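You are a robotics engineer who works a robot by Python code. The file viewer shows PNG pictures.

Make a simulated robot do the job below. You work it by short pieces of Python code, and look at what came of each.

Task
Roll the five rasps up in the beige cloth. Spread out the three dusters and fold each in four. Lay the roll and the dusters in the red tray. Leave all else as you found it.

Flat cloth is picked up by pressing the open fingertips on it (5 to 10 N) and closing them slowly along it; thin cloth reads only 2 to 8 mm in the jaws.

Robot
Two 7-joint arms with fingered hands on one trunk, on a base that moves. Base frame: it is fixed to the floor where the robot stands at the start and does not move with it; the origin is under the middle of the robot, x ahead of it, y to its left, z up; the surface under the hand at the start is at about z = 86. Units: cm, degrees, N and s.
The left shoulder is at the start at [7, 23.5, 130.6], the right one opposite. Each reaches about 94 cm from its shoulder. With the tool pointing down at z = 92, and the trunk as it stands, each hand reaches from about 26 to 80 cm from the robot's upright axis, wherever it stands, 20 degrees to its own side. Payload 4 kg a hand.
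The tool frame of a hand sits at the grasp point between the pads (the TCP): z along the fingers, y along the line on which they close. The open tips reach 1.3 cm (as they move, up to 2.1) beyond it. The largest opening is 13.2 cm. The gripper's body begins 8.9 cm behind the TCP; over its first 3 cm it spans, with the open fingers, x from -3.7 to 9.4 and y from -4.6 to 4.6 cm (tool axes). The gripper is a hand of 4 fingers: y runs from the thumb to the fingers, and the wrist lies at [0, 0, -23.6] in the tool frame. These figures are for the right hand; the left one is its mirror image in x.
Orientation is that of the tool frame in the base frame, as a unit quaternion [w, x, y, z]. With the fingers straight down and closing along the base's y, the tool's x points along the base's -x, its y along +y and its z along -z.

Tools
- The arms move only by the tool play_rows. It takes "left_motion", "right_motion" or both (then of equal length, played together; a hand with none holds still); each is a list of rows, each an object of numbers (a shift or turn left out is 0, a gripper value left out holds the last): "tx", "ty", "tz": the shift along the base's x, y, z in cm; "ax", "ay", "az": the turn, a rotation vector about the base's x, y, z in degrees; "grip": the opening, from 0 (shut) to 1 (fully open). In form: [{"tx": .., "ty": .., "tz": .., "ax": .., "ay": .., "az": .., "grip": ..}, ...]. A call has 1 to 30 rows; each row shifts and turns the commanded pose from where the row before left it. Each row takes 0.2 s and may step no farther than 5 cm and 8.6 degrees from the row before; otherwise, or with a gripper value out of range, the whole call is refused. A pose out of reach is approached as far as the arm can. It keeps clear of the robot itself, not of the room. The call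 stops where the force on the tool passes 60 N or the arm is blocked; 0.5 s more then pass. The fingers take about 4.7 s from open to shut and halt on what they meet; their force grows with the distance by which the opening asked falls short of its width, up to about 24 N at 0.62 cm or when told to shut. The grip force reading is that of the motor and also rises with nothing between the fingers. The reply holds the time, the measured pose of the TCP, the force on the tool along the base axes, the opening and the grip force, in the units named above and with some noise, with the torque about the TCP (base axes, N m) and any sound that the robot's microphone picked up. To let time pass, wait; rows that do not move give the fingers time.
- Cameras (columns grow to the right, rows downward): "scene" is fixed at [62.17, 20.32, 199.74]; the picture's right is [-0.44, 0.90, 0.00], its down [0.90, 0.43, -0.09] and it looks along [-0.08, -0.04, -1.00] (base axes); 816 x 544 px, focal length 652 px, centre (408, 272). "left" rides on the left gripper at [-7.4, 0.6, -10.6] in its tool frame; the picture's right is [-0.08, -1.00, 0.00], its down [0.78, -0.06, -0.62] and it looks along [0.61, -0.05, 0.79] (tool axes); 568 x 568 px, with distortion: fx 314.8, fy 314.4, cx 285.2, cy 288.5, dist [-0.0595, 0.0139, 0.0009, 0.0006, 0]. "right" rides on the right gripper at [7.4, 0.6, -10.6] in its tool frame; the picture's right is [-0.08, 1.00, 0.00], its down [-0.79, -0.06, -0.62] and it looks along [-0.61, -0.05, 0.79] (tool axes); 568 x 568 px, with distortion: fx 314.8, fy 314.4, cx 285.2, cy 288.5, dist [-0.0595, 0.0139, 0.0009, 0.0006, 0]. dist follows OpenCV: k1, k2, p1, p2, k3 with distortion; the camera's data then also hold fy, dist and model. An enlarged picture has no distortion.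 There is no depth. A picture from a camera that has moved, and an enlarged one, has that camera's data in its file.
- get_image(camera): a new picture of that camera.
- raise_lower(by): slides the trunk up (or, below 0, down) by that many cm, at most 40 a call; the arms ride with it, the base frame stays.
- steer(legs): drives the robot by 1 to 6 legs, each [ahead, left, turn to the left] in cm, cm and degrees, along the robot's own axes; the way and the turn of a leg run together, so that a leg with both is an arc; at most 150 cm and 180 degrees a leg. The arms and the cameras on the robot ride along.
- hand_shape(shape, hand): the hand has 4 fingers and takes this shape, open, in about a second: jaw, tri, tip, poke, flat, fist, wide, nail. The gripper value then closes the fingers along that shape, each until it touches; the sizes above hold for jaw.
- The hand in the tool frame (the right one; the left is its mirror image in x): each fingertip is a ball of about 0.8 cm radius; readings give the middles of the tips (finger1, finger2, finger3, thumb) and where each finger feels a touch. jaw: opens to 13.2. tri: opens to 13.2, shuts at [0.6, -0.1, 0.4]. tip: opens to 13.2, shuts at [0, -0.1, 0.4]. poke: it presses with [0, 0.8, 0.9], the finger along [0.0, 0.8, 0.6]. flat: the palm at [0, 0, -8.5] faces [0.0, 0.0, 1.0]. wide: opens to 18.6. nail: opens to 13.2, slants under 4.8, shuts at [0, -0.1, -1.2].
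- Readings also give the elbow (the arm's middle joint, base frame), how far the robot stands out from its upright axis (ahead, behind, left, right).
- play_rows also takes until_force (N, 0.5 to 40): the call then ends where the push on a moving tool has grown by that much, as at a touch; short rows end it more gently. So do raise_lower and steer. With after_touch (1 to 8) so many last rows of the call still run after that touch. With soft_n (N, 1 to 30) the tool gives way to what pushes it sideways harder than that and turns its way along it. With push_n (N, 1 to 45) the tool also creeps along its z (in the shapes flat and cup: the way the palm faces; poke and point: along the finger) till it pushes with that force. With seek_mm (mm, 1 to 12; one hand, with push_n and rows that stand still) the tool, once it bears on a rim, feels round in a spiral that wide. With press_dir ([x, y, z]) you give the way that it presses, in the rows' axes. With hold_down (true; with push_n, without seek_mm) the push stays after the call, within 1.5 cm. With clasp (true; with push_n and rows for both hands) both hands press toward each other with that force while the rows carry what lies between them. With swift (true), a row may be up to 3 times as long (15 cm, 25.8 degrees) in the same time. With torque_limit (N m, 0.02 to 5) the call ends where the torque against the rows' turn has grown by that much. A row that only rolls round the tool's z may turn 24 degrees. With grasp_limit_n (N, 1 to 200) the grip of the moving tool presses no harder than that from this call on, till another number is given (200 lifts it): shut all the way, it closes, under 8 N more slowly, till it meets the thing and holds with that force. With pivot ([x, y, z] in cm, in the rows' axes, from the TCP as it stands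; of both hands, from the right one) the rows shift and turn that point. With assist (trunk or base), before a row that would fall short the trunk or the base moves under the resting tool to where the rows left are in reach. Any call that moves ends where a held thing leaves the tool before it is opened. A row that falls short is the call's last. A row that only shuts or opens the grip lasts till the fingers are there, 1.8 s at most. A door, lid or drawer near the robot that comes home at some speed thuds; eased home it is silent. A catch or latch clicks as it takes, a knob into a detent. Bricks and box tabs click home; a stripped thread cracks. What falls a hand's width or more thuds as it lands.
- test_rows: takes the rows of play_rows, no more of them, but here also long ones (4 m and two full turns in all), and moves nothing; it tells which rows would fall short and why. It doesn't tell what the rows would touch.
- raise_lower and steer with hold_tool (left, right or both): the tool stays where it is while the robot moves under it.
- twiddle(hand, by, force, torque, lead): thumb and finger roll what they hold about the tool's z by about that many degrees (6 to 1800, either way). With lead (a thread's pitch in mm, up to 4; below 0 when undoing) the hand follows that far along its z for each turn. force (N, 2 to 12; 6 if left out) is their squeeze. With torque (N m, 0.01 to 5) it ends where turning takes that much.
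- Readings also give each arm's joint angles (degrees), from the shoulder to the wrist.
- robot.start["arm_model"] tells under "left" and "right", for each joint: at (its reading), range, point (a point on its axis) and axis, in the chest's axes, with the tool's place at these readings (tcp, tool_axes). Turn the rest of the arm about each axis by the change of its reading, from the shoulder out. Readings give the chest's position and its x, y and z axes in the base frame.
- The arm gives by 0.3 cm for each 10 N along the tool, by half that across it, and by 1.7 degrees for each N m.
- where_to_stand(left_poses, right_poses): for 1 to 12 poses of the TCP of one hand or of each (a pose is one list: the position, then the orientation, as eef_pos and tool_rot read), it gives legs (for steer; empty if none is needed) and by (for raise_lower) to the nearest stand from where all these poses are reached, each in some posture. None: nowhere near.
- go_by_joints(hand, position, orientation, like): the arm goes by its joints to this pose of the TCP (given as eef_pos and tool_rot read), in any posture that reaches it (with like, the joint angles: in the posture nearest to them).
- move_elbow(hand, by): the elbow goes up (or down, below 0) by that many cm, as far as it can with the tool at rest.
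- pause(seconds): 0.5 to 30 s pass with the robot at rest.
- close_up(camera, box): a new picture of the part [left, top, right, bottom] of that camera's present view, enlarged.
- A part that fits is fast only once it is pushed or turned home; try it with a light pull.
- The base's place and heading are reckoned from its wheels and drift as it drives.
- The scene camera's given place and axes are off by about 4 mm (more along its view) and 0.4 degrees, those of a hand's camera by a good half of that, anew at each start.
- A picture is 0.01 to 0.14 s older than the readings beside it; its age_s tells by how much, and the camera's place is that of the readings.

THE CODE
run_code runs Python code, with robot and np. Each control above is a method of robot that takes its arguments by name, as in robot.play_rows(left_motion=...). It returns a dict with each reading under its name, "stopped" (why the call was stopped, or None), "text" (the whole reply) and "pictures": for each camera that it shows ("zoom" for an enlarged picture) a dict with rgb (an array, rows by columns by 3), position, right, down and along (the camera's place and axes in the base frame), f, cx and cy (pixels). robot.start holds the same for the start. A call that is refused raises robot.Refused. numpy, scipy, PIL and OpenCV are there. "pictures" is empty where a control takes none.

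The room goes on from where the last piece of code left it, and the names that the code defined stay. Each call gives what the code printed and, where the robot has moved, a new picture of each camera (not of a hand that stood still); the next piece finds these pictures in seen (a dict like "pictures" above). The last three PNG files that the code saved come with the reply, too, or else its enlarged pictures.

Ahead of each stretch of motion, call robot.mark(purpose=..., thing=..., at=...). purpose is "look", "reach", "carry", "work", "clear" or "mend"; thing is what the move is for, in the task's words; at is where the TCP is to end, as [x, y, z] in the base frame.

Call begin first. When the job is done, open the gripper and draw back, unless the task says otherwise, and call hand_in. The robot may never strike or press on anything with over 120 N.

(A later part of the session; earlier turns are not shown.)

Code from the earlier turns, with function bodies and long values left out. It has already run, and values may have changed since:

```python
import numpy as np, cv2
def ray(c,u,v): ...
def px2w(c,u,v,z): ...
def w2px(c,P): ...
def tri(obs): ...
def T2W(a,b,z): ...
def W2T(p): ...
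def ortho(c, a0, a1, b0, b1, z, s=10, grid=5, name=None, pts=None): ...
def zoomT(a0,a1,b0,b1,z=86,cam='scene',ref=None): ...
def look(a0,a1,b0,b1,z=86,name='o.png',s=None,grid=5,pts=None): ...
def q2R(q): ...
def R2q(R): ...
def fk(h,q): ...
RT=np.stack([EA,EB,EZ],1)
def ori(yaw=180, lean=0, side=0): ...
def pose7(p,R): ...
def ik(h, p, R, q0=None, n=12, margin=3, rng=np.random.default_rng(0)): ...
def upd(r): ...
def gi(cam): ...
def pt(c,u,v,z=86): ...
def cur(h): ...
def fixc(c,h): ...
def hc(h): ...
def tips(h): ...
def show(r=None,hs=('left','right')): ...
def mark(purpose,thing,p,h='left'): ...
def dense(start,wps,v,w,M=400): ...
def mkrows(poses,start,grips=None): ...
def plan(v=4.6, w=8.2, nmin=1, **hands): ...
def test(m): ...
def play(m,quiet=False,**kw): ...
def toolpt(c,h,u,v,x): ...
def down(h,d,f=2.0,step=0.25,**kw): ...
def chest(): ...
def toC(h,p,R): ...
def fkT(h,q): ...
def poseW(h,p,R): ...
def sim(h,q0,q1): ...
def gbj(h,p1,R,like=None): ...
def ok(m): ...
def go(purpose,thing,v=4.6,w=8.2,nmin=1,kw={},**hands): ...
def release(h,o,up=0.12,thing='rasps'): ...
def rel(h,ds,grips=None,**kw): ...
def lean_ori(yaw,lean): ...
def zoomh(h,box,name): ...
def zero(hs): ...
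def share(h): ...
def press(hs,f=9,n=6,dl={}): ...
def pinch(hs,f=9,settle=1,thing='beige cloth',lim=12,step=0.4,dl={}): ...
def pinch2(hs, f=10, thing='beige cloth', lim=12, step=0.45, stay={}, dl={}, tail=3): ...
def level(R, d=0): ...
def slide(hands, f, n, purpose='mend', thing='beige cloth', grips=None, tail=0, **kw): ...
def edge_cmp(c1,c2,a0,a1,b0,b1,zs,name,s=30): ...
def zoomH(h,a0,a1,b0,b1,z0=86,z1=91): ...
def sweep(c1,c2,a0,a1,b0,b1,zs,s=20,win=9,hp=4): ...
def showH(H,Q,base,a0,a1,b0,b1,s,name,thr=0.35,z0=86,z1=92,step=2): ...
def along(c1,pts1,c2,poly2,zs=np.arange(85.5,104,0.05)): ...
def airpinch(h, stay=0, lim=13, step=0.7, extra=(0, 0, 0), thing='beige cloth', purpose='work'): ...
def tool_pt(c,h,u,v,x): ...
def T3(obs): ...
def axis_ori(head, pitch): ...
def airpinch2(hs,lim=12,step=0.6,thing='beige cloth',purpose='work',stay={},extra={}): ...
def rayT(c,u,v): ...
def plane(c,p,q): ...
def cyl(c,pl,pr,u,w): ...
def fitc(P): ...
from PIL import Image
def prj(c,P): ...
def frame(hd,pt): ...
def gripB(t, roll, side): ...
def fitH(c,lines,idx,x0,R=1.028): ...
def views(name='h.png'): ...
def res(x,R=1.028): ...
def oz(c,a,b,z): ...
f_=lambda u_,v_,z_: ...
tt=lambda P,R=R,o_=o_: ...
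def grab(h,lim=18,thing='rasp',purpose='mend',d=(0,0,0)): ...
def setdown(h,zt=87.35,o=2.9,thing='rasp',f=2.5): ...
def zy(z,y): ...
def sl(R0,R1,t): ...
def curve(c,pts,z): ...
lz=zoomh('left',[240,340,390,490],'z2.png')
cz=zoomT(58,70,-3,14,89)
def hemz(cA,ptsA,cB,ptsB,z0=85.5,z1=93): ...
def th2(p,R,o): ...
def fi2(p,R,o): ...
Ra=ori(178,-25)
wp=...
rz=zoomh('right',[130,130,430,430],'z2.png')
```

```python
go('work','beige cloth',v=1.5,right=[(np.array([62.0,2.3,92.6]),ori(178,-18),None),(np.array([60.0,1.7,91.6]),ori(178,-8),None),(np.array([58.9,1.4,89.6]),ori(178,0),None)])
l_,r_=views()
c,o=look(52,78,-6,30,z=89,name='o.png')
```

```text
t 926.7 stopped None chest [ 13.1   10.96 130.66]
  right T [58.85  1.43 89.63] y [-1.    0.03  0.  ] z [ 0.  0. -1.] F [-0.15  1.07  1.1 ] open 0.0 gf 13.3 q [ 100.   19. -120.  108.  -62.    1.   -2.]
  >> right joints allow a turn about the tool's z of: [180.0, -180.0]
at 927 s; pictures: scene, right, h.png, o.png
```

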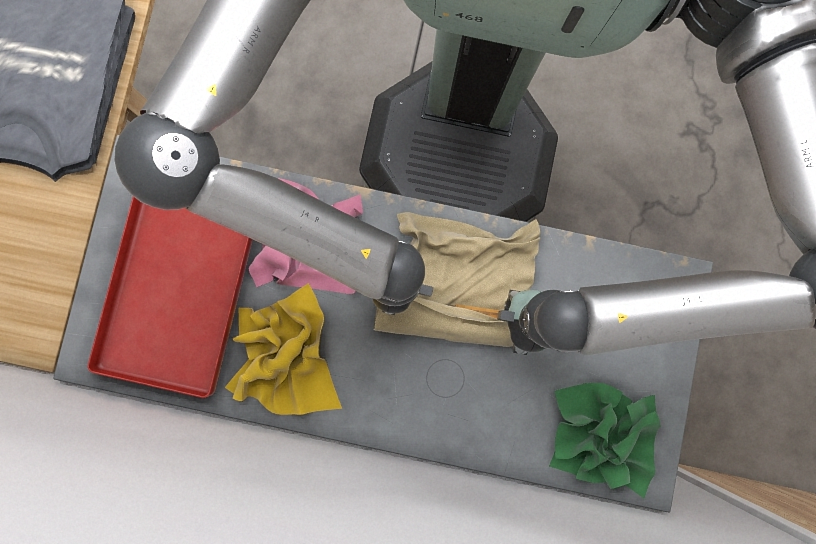

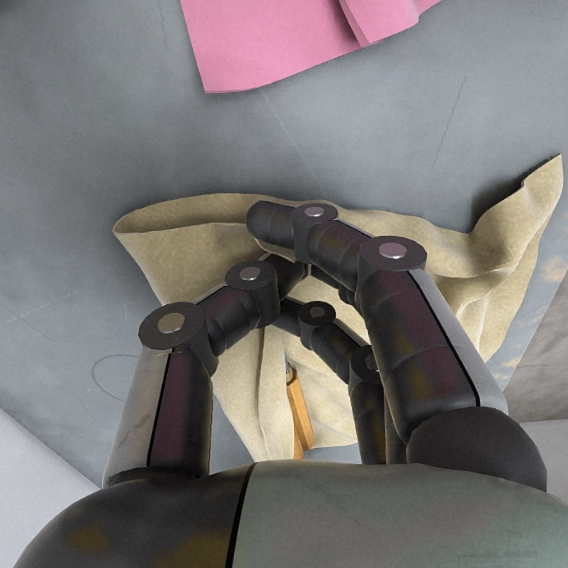

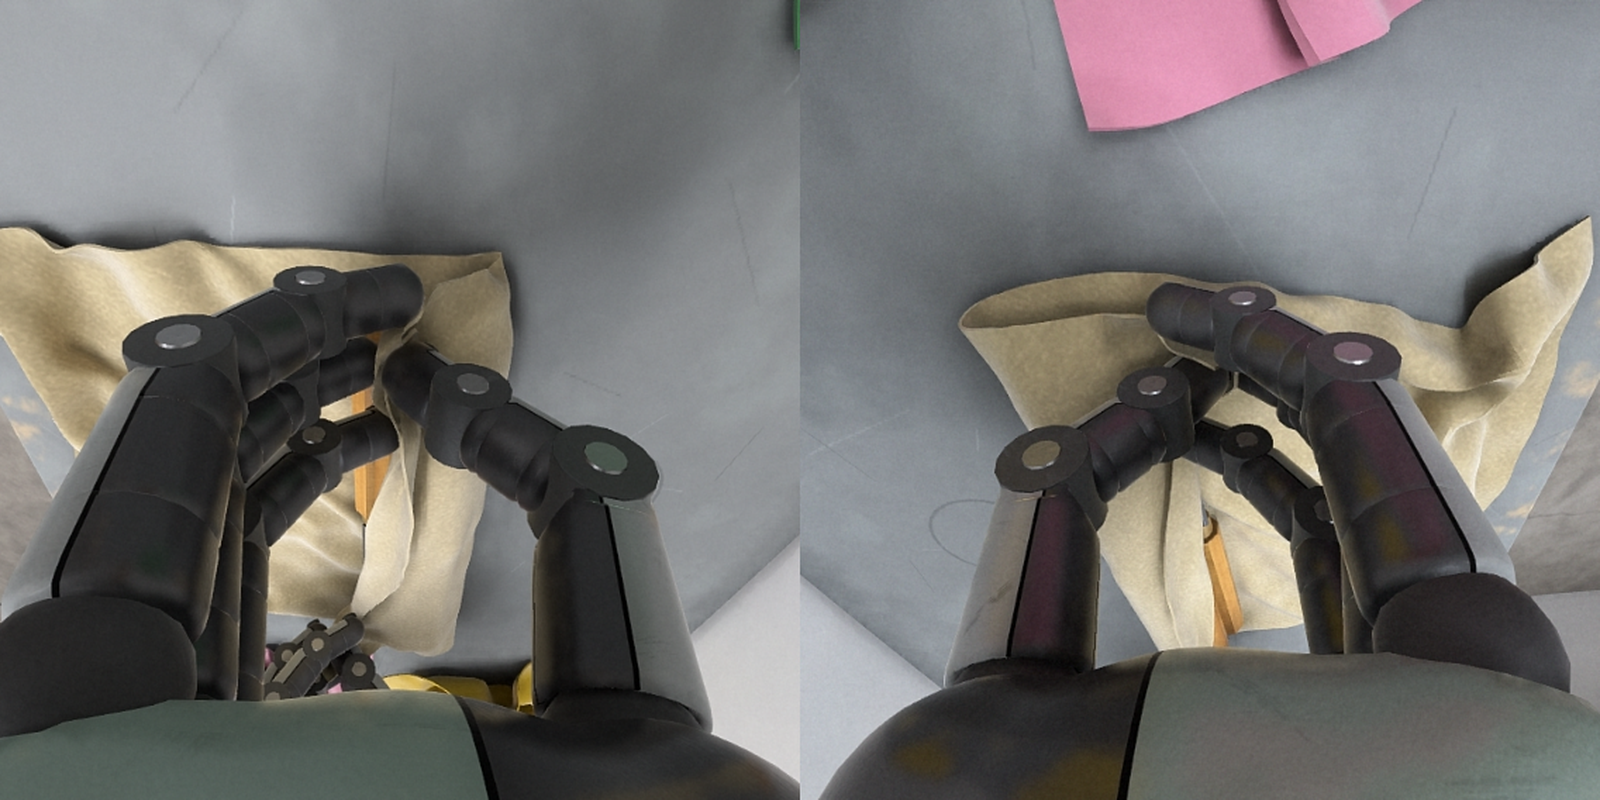

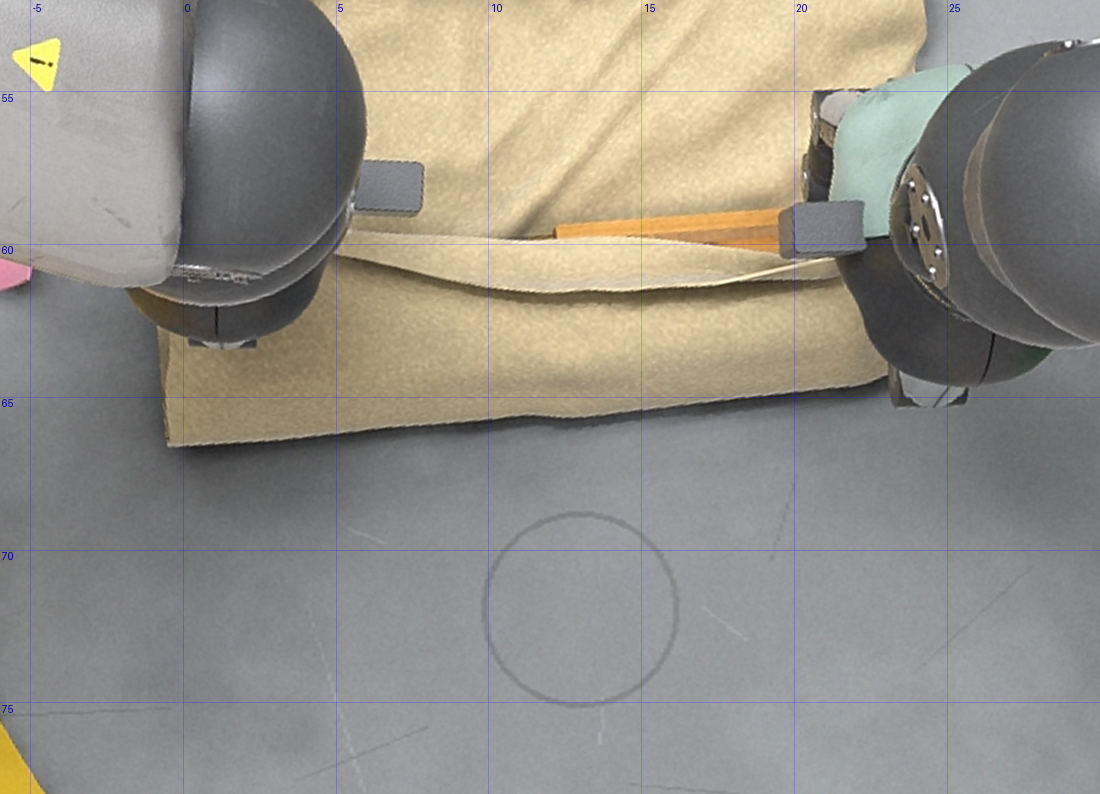

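```python
go('work','beige cloth',v=1.0,right=[(np.array([57.9,1.8,88.4]),ori(178,0),None)],nmin=2)
def rows_T(ds,gs):
    out=[]
    for d,g in zip(ds,gs):
        w=RT@np.array(d,float);row=dict(tx=float(w[0]),ty=float(w[1]),tz=float(w[2]))
        if g is not None: row['grip']=g/13.2
        out.append(row)
    return out
mark('clear','beige cloth',np.array([56.5,20,89.6]),'left')
L=rows_T([(0,0,0),(0,0,0),(-0.4,0,0),(-0.5,-0.6,0.1),(-0.7,-1.0,0),(-0.9,-0.8,-0.1),(-0.9,-0.4,-0.6),(-0.5,0,-0.9)],[1.3,1.5,2.2,2.8,3.2,3.2,3.2,3.2])
Rr=rows_T([(0,0,0),(0,0,0),(-0.3,0,0),(-0.4,0,0),(-0.5,0.3,0),(-0.7,0.5,0),(-0.7,0.4,0.1),(-0.4,0,0.4)],[1.3,1.5,2.2,2.8,3.2,3.2,3.2,3.2])
r=upd(robot.play_rows(left_motion=L,right_motion=Rr));show(r,['left','right'])
l_,r_=views()
c,o=look(40,72,-6,30,z=88,name='o.png')
```

```text
t 927.6 stopped None chest [ 13.11  10.98 130.66]
  right T [57.9   1.77 88.37] y [-1.    0.04  0.  ] z [-0. -0. -1.] F [-0.15  0.65  1.2 ] open 0.0 gf 12.9 q [  98.   18. -120.  108.  -61.   -1.   -0.]
  >> right joints allow a turn about the tool's z of: [180.0, -180.0]
t 931.1 stopped None chest [ 13.03  10.92 130.77]
  left T [56.44 20.01 89.71] y [-1.   -0.04 -0.  ] z [ 0.  0. -1.] F [-1.43 -0.37  4.9 ] open 3.09 gf 0.0 q [  92.   27. -111.  114.  -71.   -7.   -3.]
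  right T [54.89  2.95 88.84] y [-1.    0.04  0.  ] z [-0. -0. -1.] F [-0.36 -0.22  0.2 ] open 3.09 gf 0.1 q [  98.   17. -120.  113.  -62.   -3.    6.]
  >> left joints allow a turn about the tool's z of: [180.0, -170.0] | right joints allow a turn about the tool's z of: [170.0, -190.0]
at 931 s; pictures: scene, right, left, h.png, o.png
```

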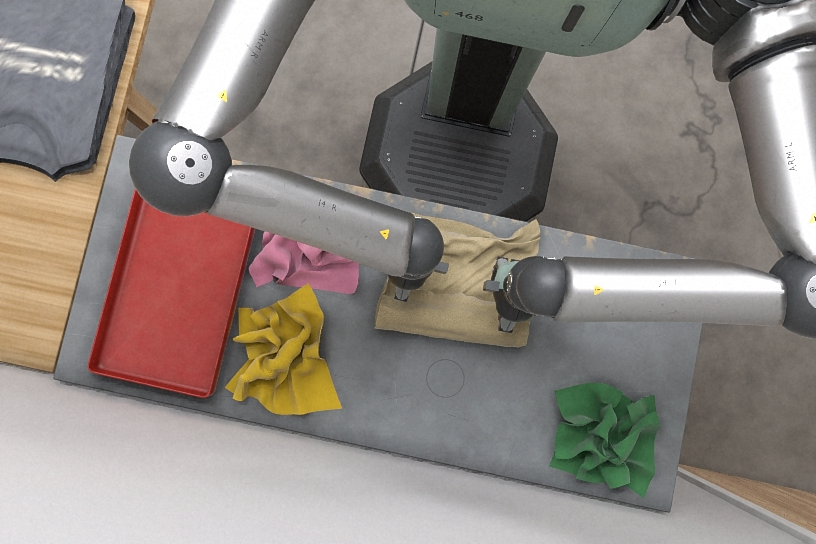

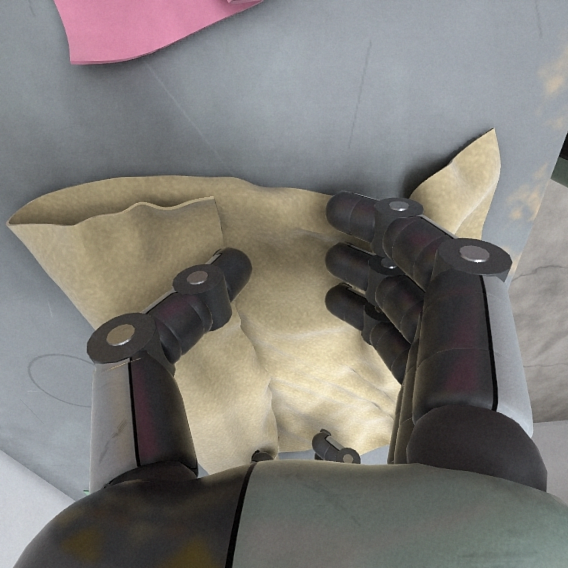

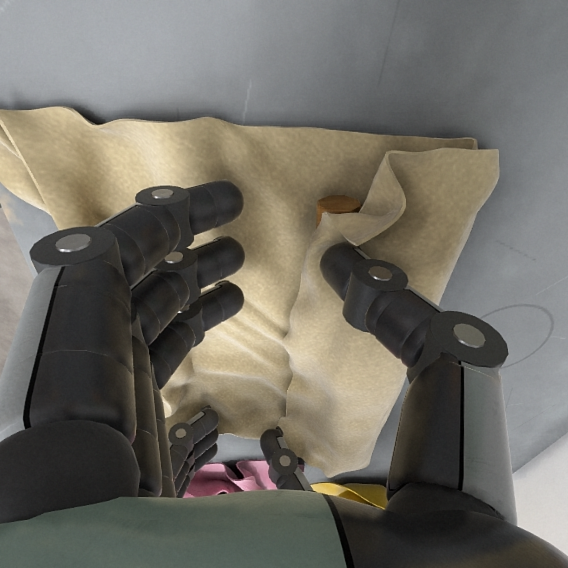

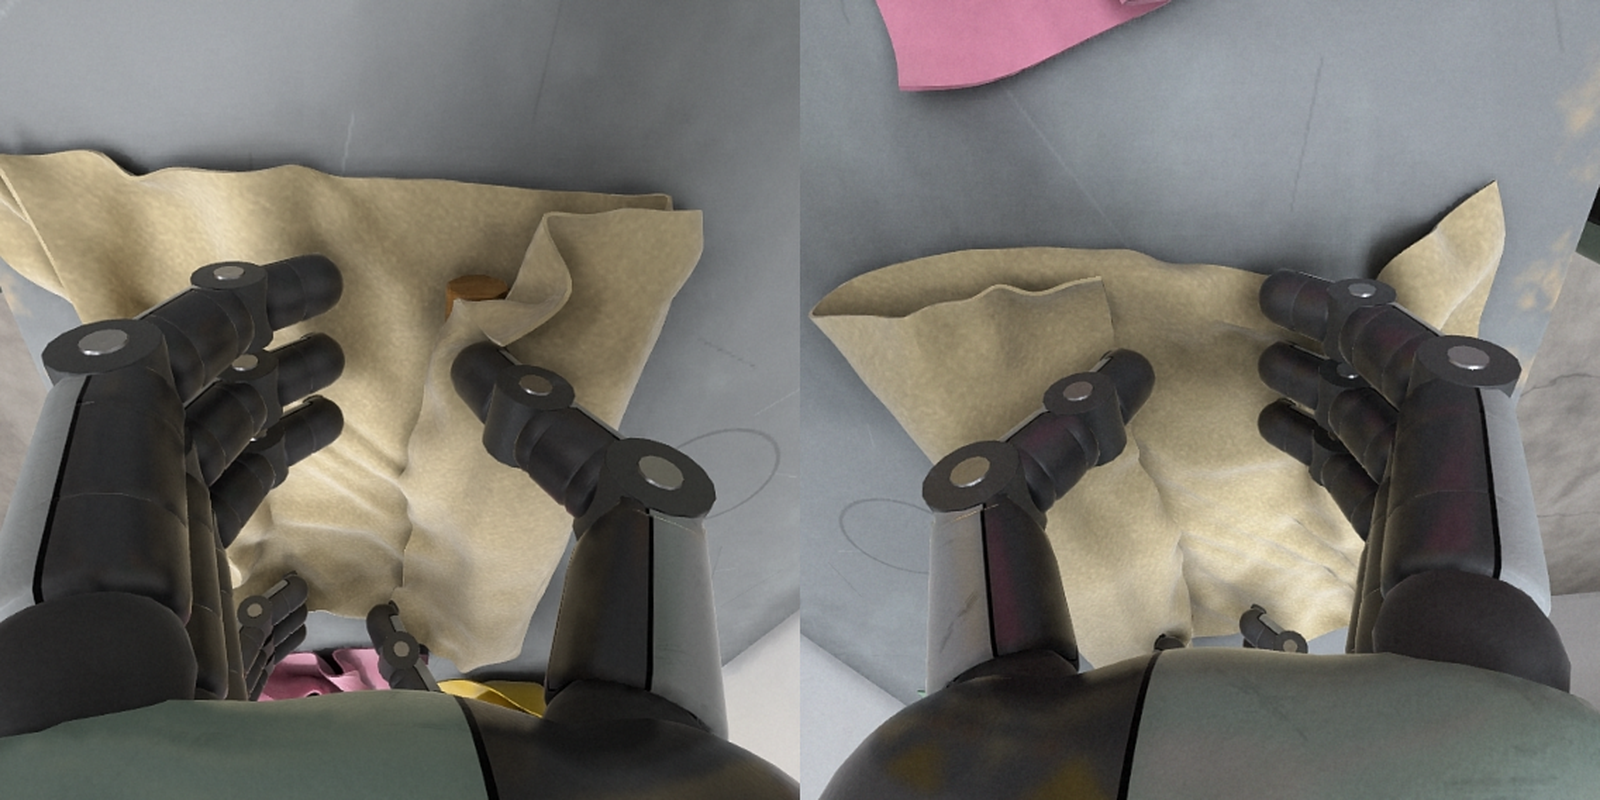

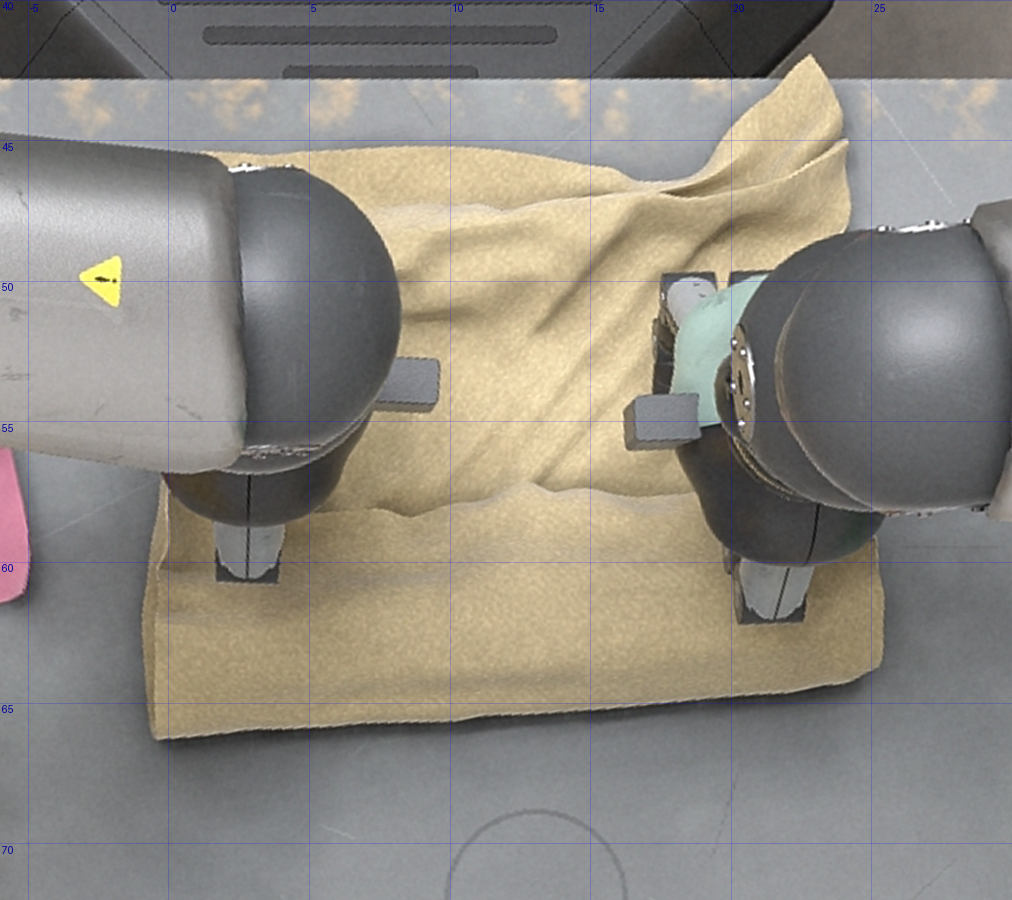

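```python
go('reach','beige cloth',v=3.5,left=[(np.array([56.0,20.8,91.8]),ori(182),None),(np.array([50,22.5,94.5]),ori(181),4.5),(np.array([46.0,23.0,94.5]),ori(180),4.5)],
   right=[(np.array([54.3,2.8,91.2]),ori(178),None),(np.array([51,1.5,94]),ori(178),4.5),(np.array([48,0.5,94.3]),ori(178),4.5)])
l_,r_=views()
c,o=look(40,72,-6,30,z=87,name='o.png')
```

```text
t 932.9 stopped None chest [ 13.03  10.95 130.61]
  left T [45.99 23.07 94.32] y [-1. -0.  0.] z [-0.   -0.01 -1.  ] F [-0.19  0.05  0.  ] open 4.51 gf 0.1 q [ 100.   33. -112.  139.  -72.   -7.   13.]
  right T [48.03  0.55 94.33] y [-1.    0.03 -0.  ] z [ 0. -0. -1.] F [-0.27  0.17  0.8 ] open 4.44 gf 0.1 q [ 104.   22. -115.  131.  -67.   -3.   18.]
  >> left joints allow a turn about the tool's z of: [180.0, -160.0] | right joints allow a turn about the tool's z of: [150.0, -190.0]
at 933 s; pictures: scene, right, left, h.png, o.png
```

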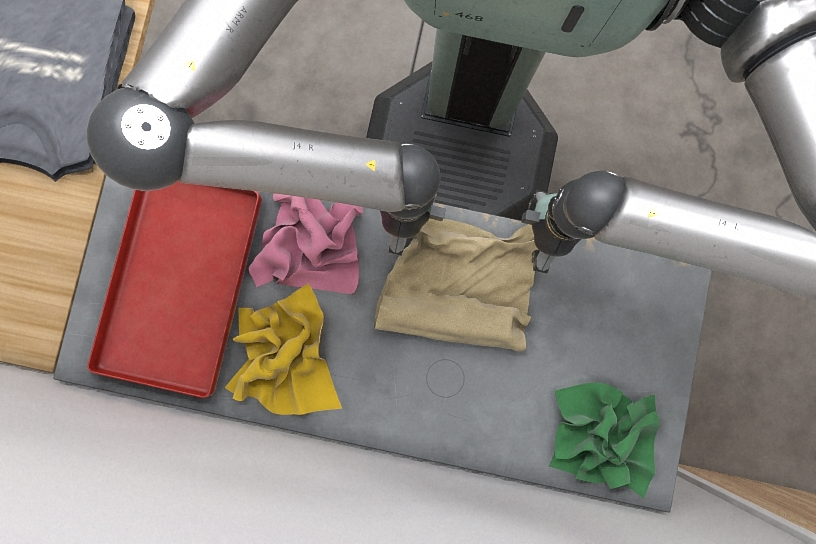

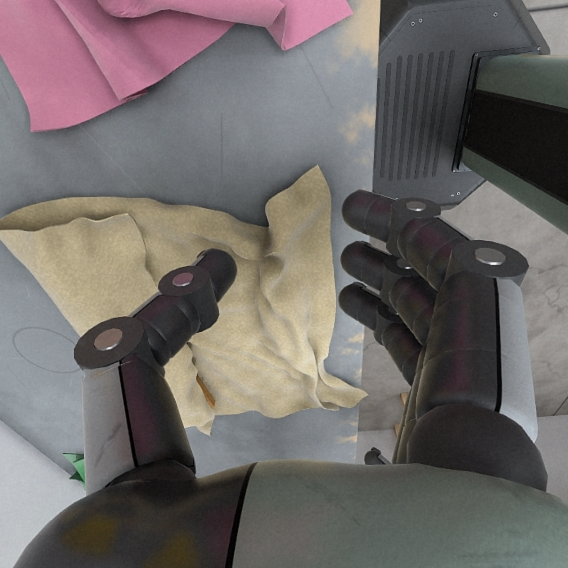

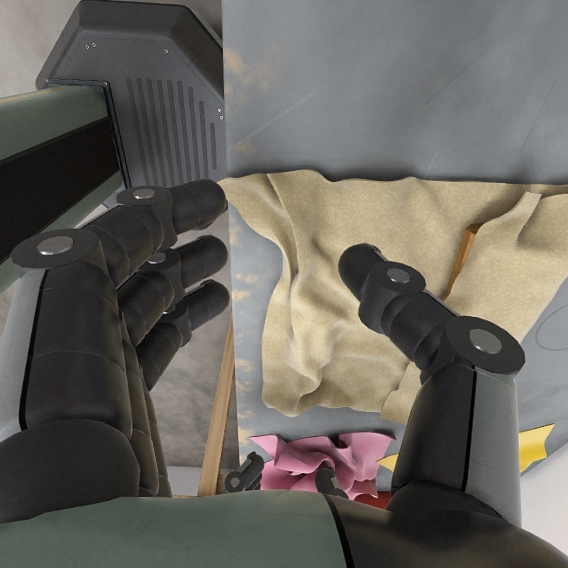

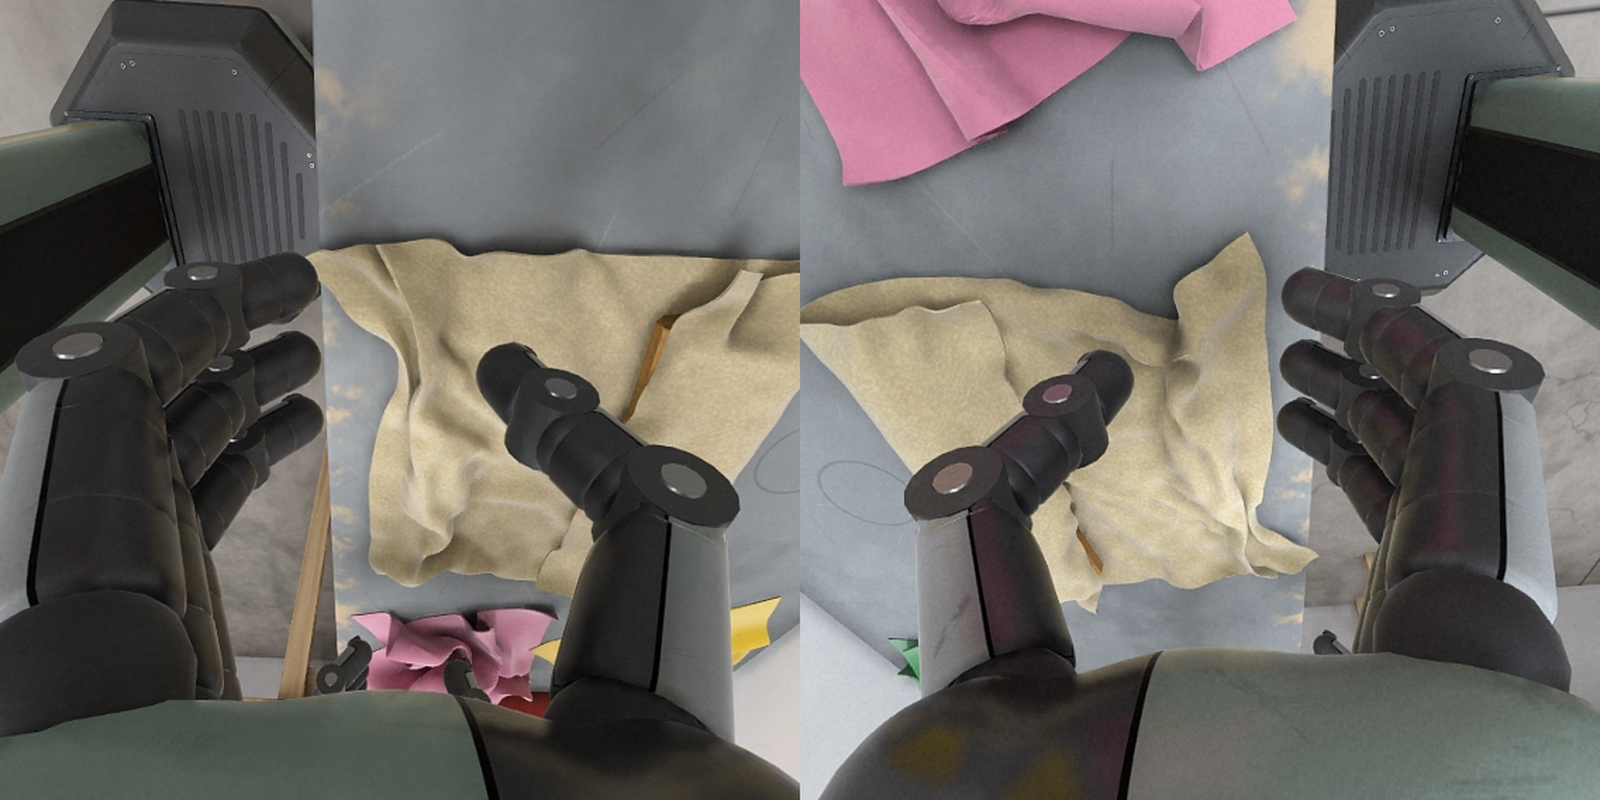

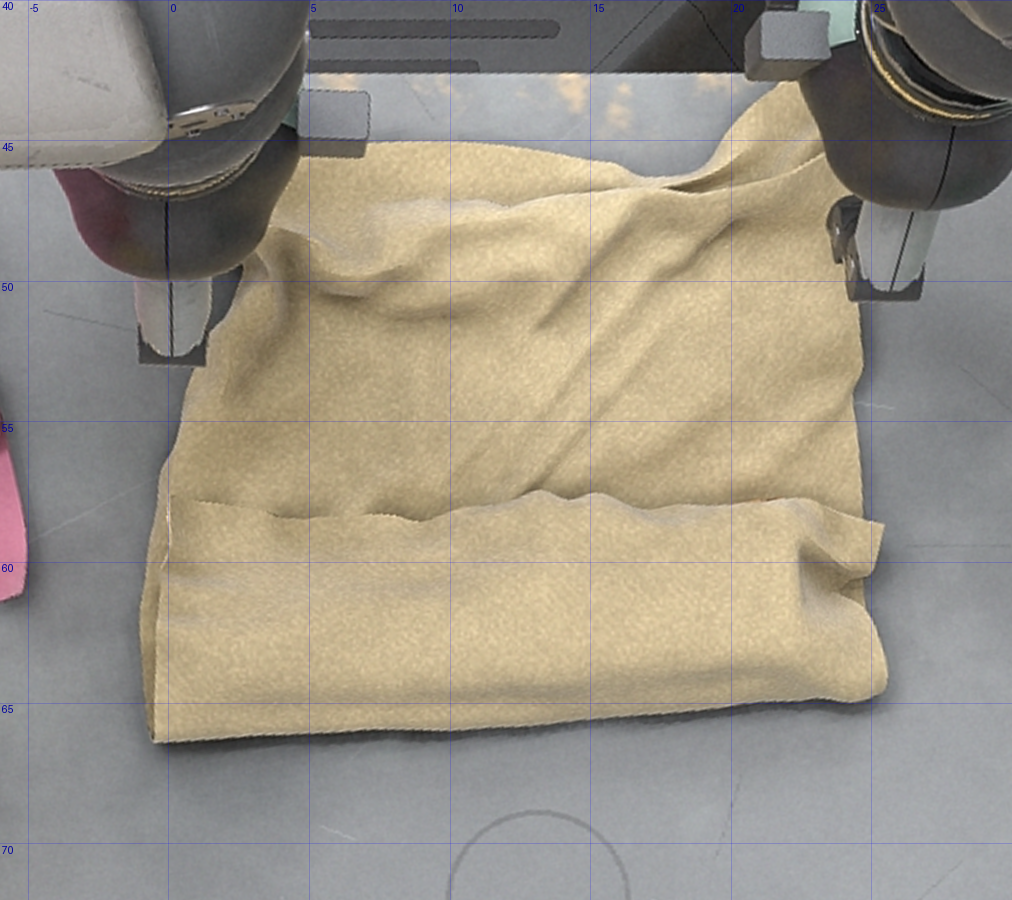

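```python
rz=zoomh('right',[230,140,390,300],'z.png')
rz2=zoomh('right',[270,320,390,440],'z1.png')
lz=zoomh('left',[200,140,360,300],'z2.png')
lz2=zoomh('left',[240,330,350,440],'z3.png')
Image.fromarray(np.vstack([np.hstack([rz['rgb'],lz2['rgb']]),np.hstack([rz2['rgb'],lz['rgb']])])).save('z.png')
import os
for f in ['z1.png','z2.png','z3.png']: os.remove(f)
```

```text
at 933 s; pictures: z.png
```

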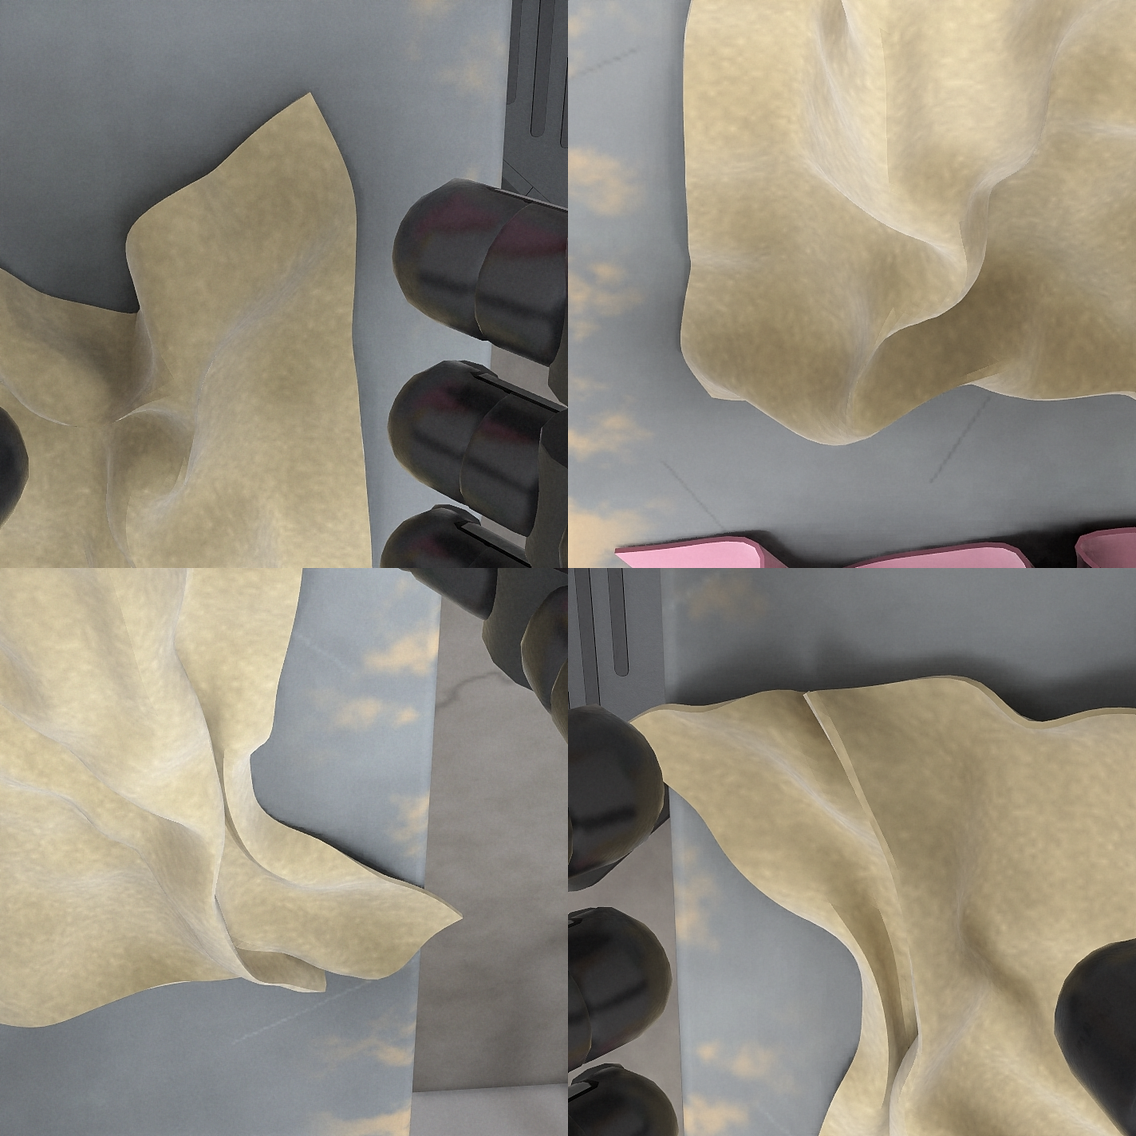

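```python
SC=np.array(robot.start['pictures']['scene']['position'])
def triR(obs):
    A=np.zeros((3,3));B=np.zeros(3);L=[]
    for o in obs:
        if len(o)==3 and isinstance(o[0],dict): p,d=ray(*o)
        else: p=SC;d=T2W(*o)-SC
        d=np.array(d,float);d/=np.linalg.norm(d);M=np.eye(3)-np.outer(d,d);A+=M;B+=M@p;L.append((p,M))
    x=np.linalg.solve(A,B);return np.round(W2T(x),2),[round(float(np.linalg.norm(M@(x-p))),2) for p,M in L]
print('NL',triR([(rz2,462,349),(42.0,22.8,88)]))
print('NL pleat tip',triR([(rz2,326,423),(lz,238,125),(45.0,24.1,88)]))
print('NR',triR([(rz,310,93),(46.2,-1.0,87)]),triR([(rz,310,93),(lz2,147,399)]))
print('NR bump',triR([(rz,127,238),(lz2,275,444)]))
print('ridge',triR([(rz,108,425),(lz2,397,290)]))
_=ortho(hc('right'),41,56,-5,10,86.4,s=50,grid=1,name='o.png')
_=ortho(hc('left'),39,54,14,29,86.6,s=50,grid=1,name='o2.png')
```

```text
NL (array([41.56, 23.16, 85.75]), [0.02, 0.02])
NL pleat tip (array([44.77, 24.37, 86.64]), [0.02, 0.03, 0.04])
NR (array([45.94, -1.07, 85.63]), [0.03, 0.03]) (array([45.95, -1.21, 86.12]), [0.0, 0.0])
NR bump (array([48.85,  0.23, 87.85]), [0.29, 0.29])
ridge (array([50.35,  4.42, 86.92]), [0.17, 0.17])
at 933 s; pictures: o.png, o2.png
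```

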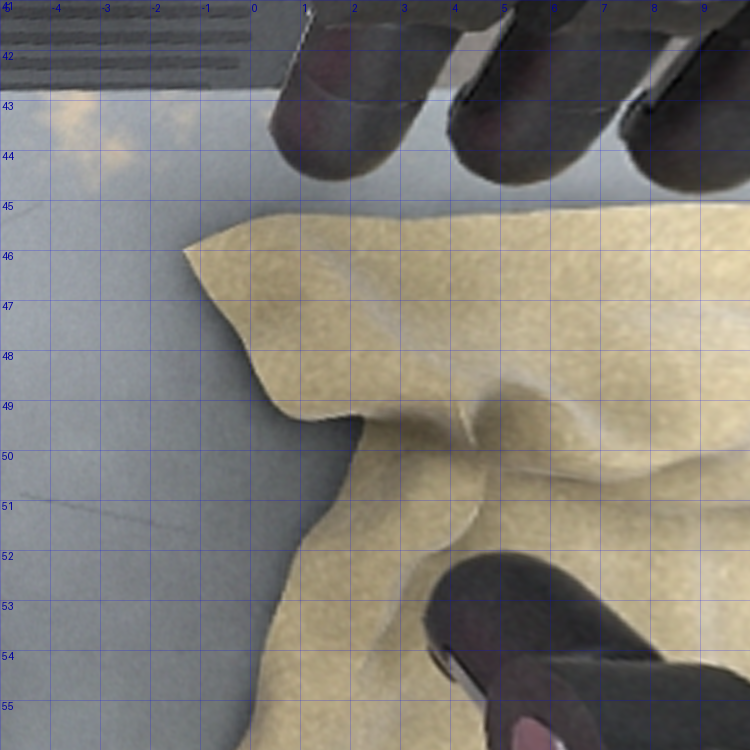

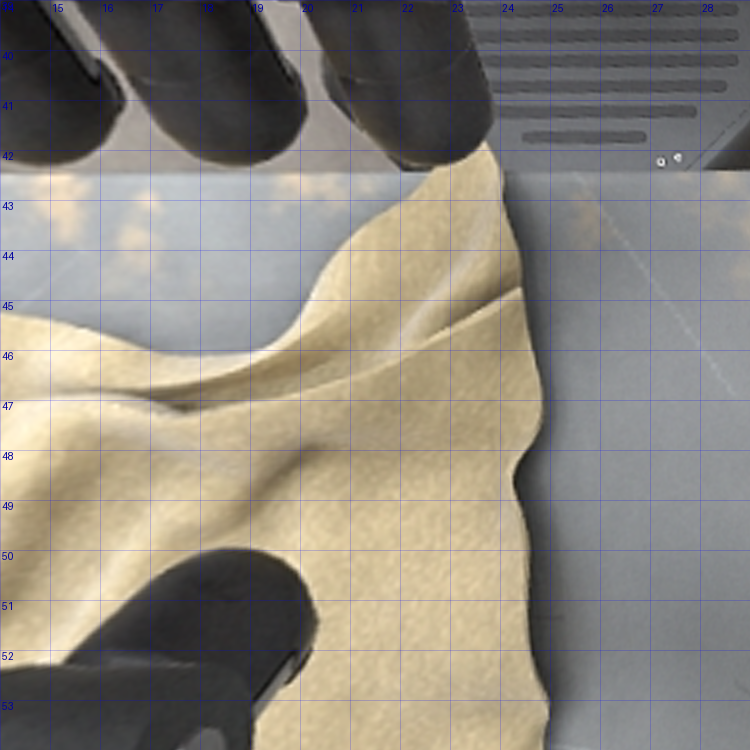

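```python
RL=ori(184,-2);RR=ori(180,0)
pL=th2((47.7,23.0,87.7),RL,2.9);pR=th2((50.7,2.9,87.8),RR,3.0)
print(pL,pR)
go('reach','beige cloth',v=3,left=[(pL+[0,0,2.5],RL,2.9),(pL,RL,2.9)],right=[(pR+[0,0,2.5],RR,3.0),(pR,RR,3.0)])
print(tips('left'),tips('right'))
zero(['left','right'])
mark('work','beige cloth',pL-[0,0,0.8],'left')
r=upd(robot.play_rows(left_motion=[{'tz':-0.2}]*2,right_motion=[{'tz':-0.2}]*2,until_force=3));show(r,['left','right'])
press(['left','right'],f=10,n=5)
lz=zoomh('left',[170,170,400,400],'z1.png');rz=zoomh('right',[170,170,400,400],'z1.png');os.remove('z1.png')
Image.fromarray(np.hstack([lz['rgb'],rz['rgb']])).save('z.png')
```

```text
[45.32 22.83 88.18] [48.25  2.9  88.2 ]
t 934.2 stopped None chest [ 13.04  10.96 130.71]
  left T [45.31 22.9  88.2 ] y [-1.   -0.07  0.03] z [-0.03  0.   -1.  ] F [-0.73 -0.03  0.2 ] open 2.87 gf 0.1 q [  91.   31. -117.  132.  -70.  -15.   12.]
  right T [48.31  2.86 88.08] y [-1.    0.01  0.  ] z [-0. -0. -1.] F [-0.53 -0.08  0.8 ] open 2.96 gf 0.1 q [  96.   16. -120.  123.  -63.   -9.   14.]
  >> left joints allow a turn about the tool's z of: [180.0, -160.0] | right joints allow a turn about the tool's z of: [160.0, -190.0]
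[[42.89 25.01 87.8 ]
 [42.97 22.72 87.81]
 [43.16 20.41 87.82]
 [47.54 23.03 87.89]] [[46.01  0.56 87.58]
 [45.96  2.93 87.61]
 [46.04  5.14 87.59]
 [50.72  2.81 87.87]]
t 934.9 stopped None chest [ 13.07  10.98 130.5 ]
  left T [45.36 22.84 87.8 ] y [-1.   -0.07  0.03] z [-0.03  0.01 -1.  ] F [-0.44 -0.1   0.3 ] open 2.91 gf 0.0 q [  91.   30. -118.  132.  -69.  -15.   12.]
  right T [48.29  2.91 87.81] y [-1.    0.01  0.  ] z [-0.  0. -1.] F [-0.63 -0.05  1.1 ] open 2.99 gf 0.1 q [  96.   16. -120.  123.  -63.  -10.   14.]
  >> left joints allow a turn about the tool's z of: [180.0, -160.0] | right joints allow a turn about the tool's z of: [160.0, -190.0]
left thumb share,F,x (0.76, 11.2, 0.1) z 87.39 tips z [0.62 0.49 0.5  0.25] [0.08, -0.24, 0.04] None
right thumb share,F,x (0.65, 8.5, 0.0) z 87.5 tips z [0.51 0.48 0.49 0.29] [0.02, -0.16, -0.05] None
at 936 s; pictures: scene, right, left, z.png
```

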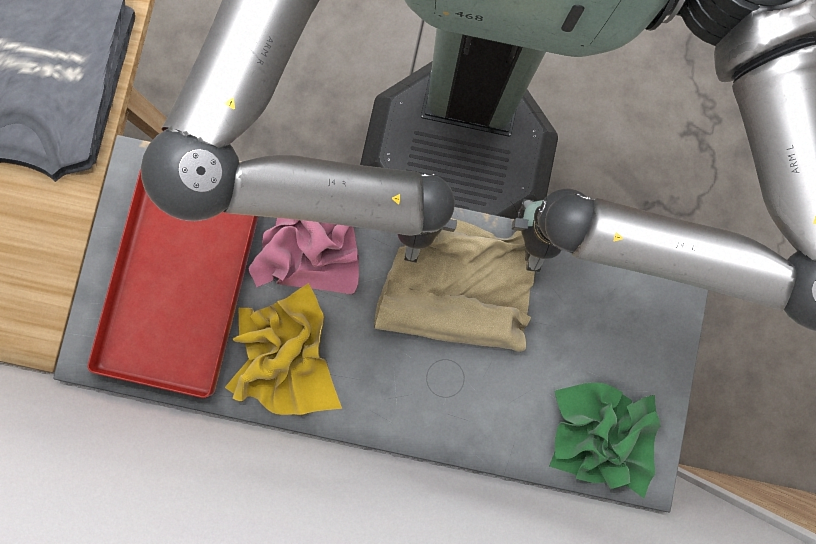

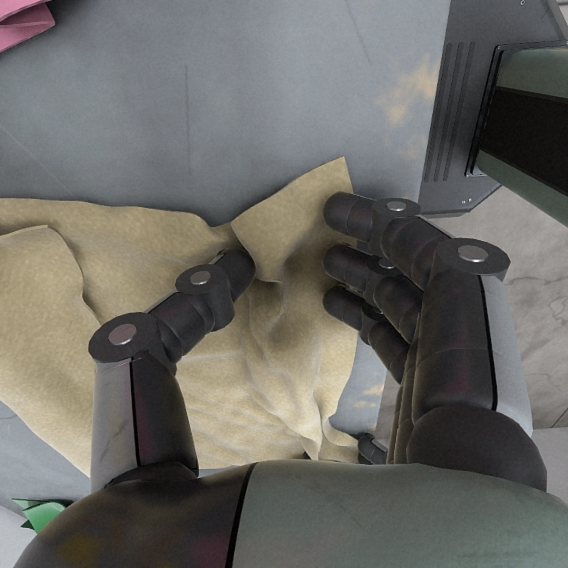

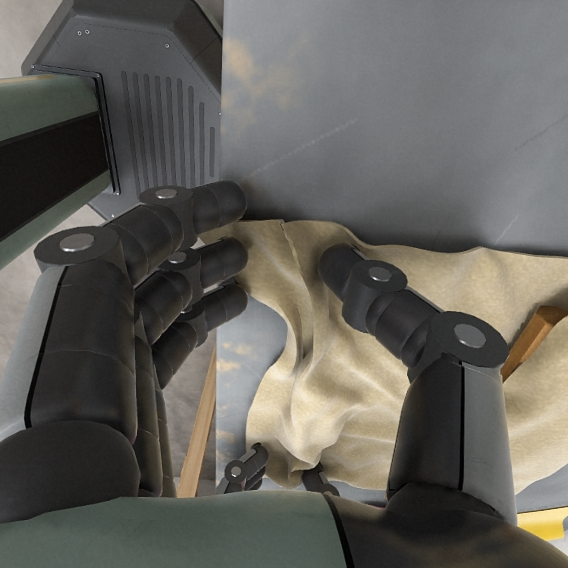

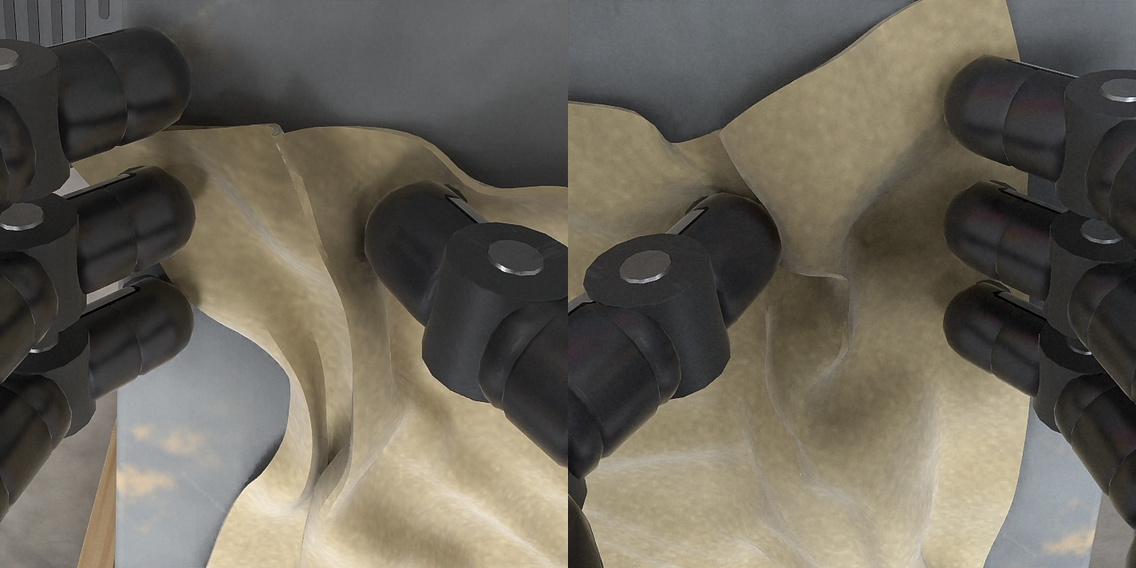

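```python
pinch2(['left','right'],f=10,lim=16,stay={'left':1,'right':1},step=0.4)
lz=zoomh('left',[170,170,400,400],'z1.png');rz=zoomh('right',[170,170,400,400],'z1.png');os.remove('z1.png')
Image.fromarray(np.hstack([lz['rgb'],rz['rgb']])).save('z.png')
```

```text
t 938.7 stopped None chest [ 12.79  10.93 130.53]
  left T [46.5  22.89 87.24] y [-1.   -0.07  0.04] z [-0.04  0.   -1.  ] F [-3.22 -0.15 12.5 ] open 0.77 gf 15.5 q [  91.   31. -118.  129.  -68.  -14.    8.]
  right T [49.4   2.99 87.32] y [-1. -0.  0.] z [-0.  0. -1.] F [-2.38  0.37 11.9 ] open 0.71 gf 15.8 q [  96.   16. -120.  120.  -62.   -9.   10.]
  >> left_mean force: [-3.17, -0.92, 11.82] | right_mean force: [-3.14, -0.47, 11.26] | left joints allow a turn about the tool's z of: [180.0, -160.0] | right joints allow a turn about the tool's z of: [160.0, -190.0]
left [[-2.34, 0.51, 0.19], [0.0, 1.17, 0.34], [2.29, 0.47, 0.24], [0.01, -0.53, 0.02]]
right [[2.33, 0.38, 0.19], [0.03, 1.32, 0.43], [-2.27, 0.41, 0.28], [0.04, -0.45, 0.01]]
at 939 s; pictures: scene, right, left, z.png
```

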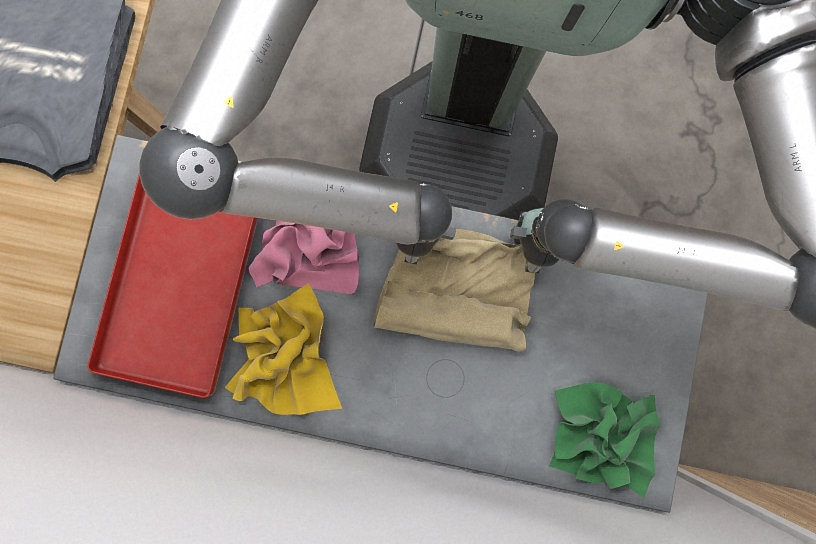

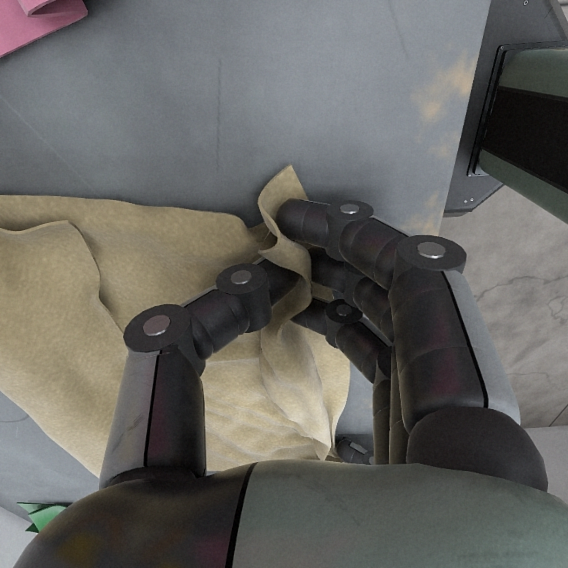

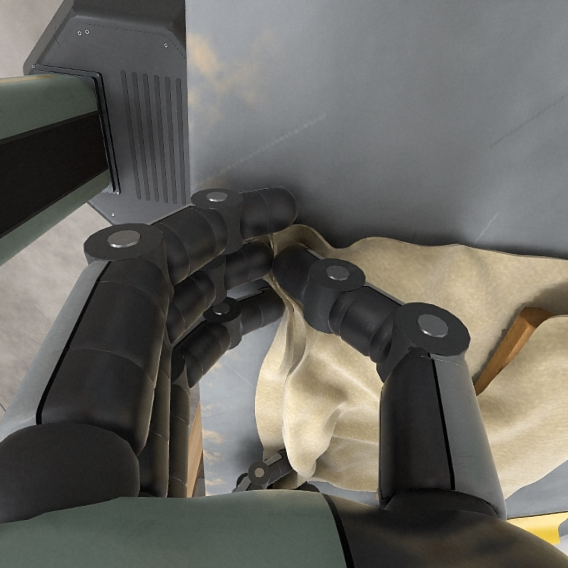

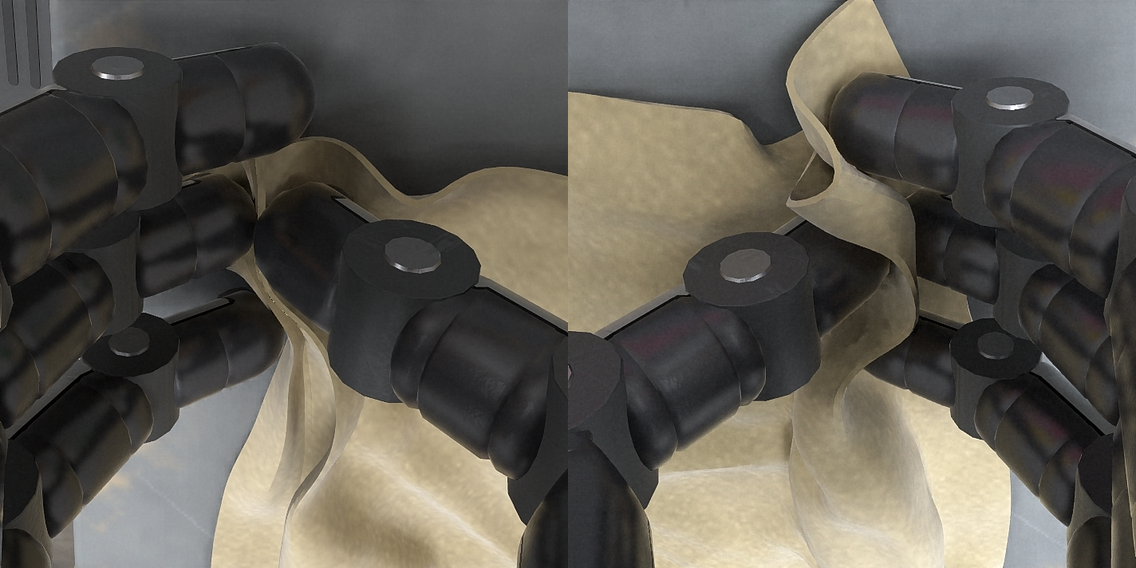

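```python
go('work','beige cloth',v=2.0,left=[(np.array([47.0,22.9,89.5]),ori(184,-1),None),(np.array([49.5,22.9,93.0]),ori(183,0),None)],right=[(np.array([49.9,2.9,89.5]),ori(180),None),(np.array([52.3,2.6,92.6]),ori(180),None)])
l_,r_=views()
```

```text
t 940.5 stopped None chest [ 13.07  10.98 130.5 ]
  left T [49.72 23.05 92.64] y [-1.   -0.05 -0.  ] z [ 0.  0. -1.] F [-0.44 -0.1   0.5 ] open 0.0 gf 16.2 q [  98.   33. -113.  131.  -72.   -7.    9.]
  right T [52.48  2.5  92.25] y [-1. -0.  0.] z [-0.  0. -1.] F [-0.68 -0.25  0.9 ] open 0.0 gf 16.0 q [ 102.   19. -116.  120.  -66.   -2.    8.]
  >> left joints allow a turn about the tool's z of: [180.0, -160.0] | right joints allow a turn about the tool's z of: [160.0, -190.0]
at 941 s; pictures: scene, right, left, h.png
```

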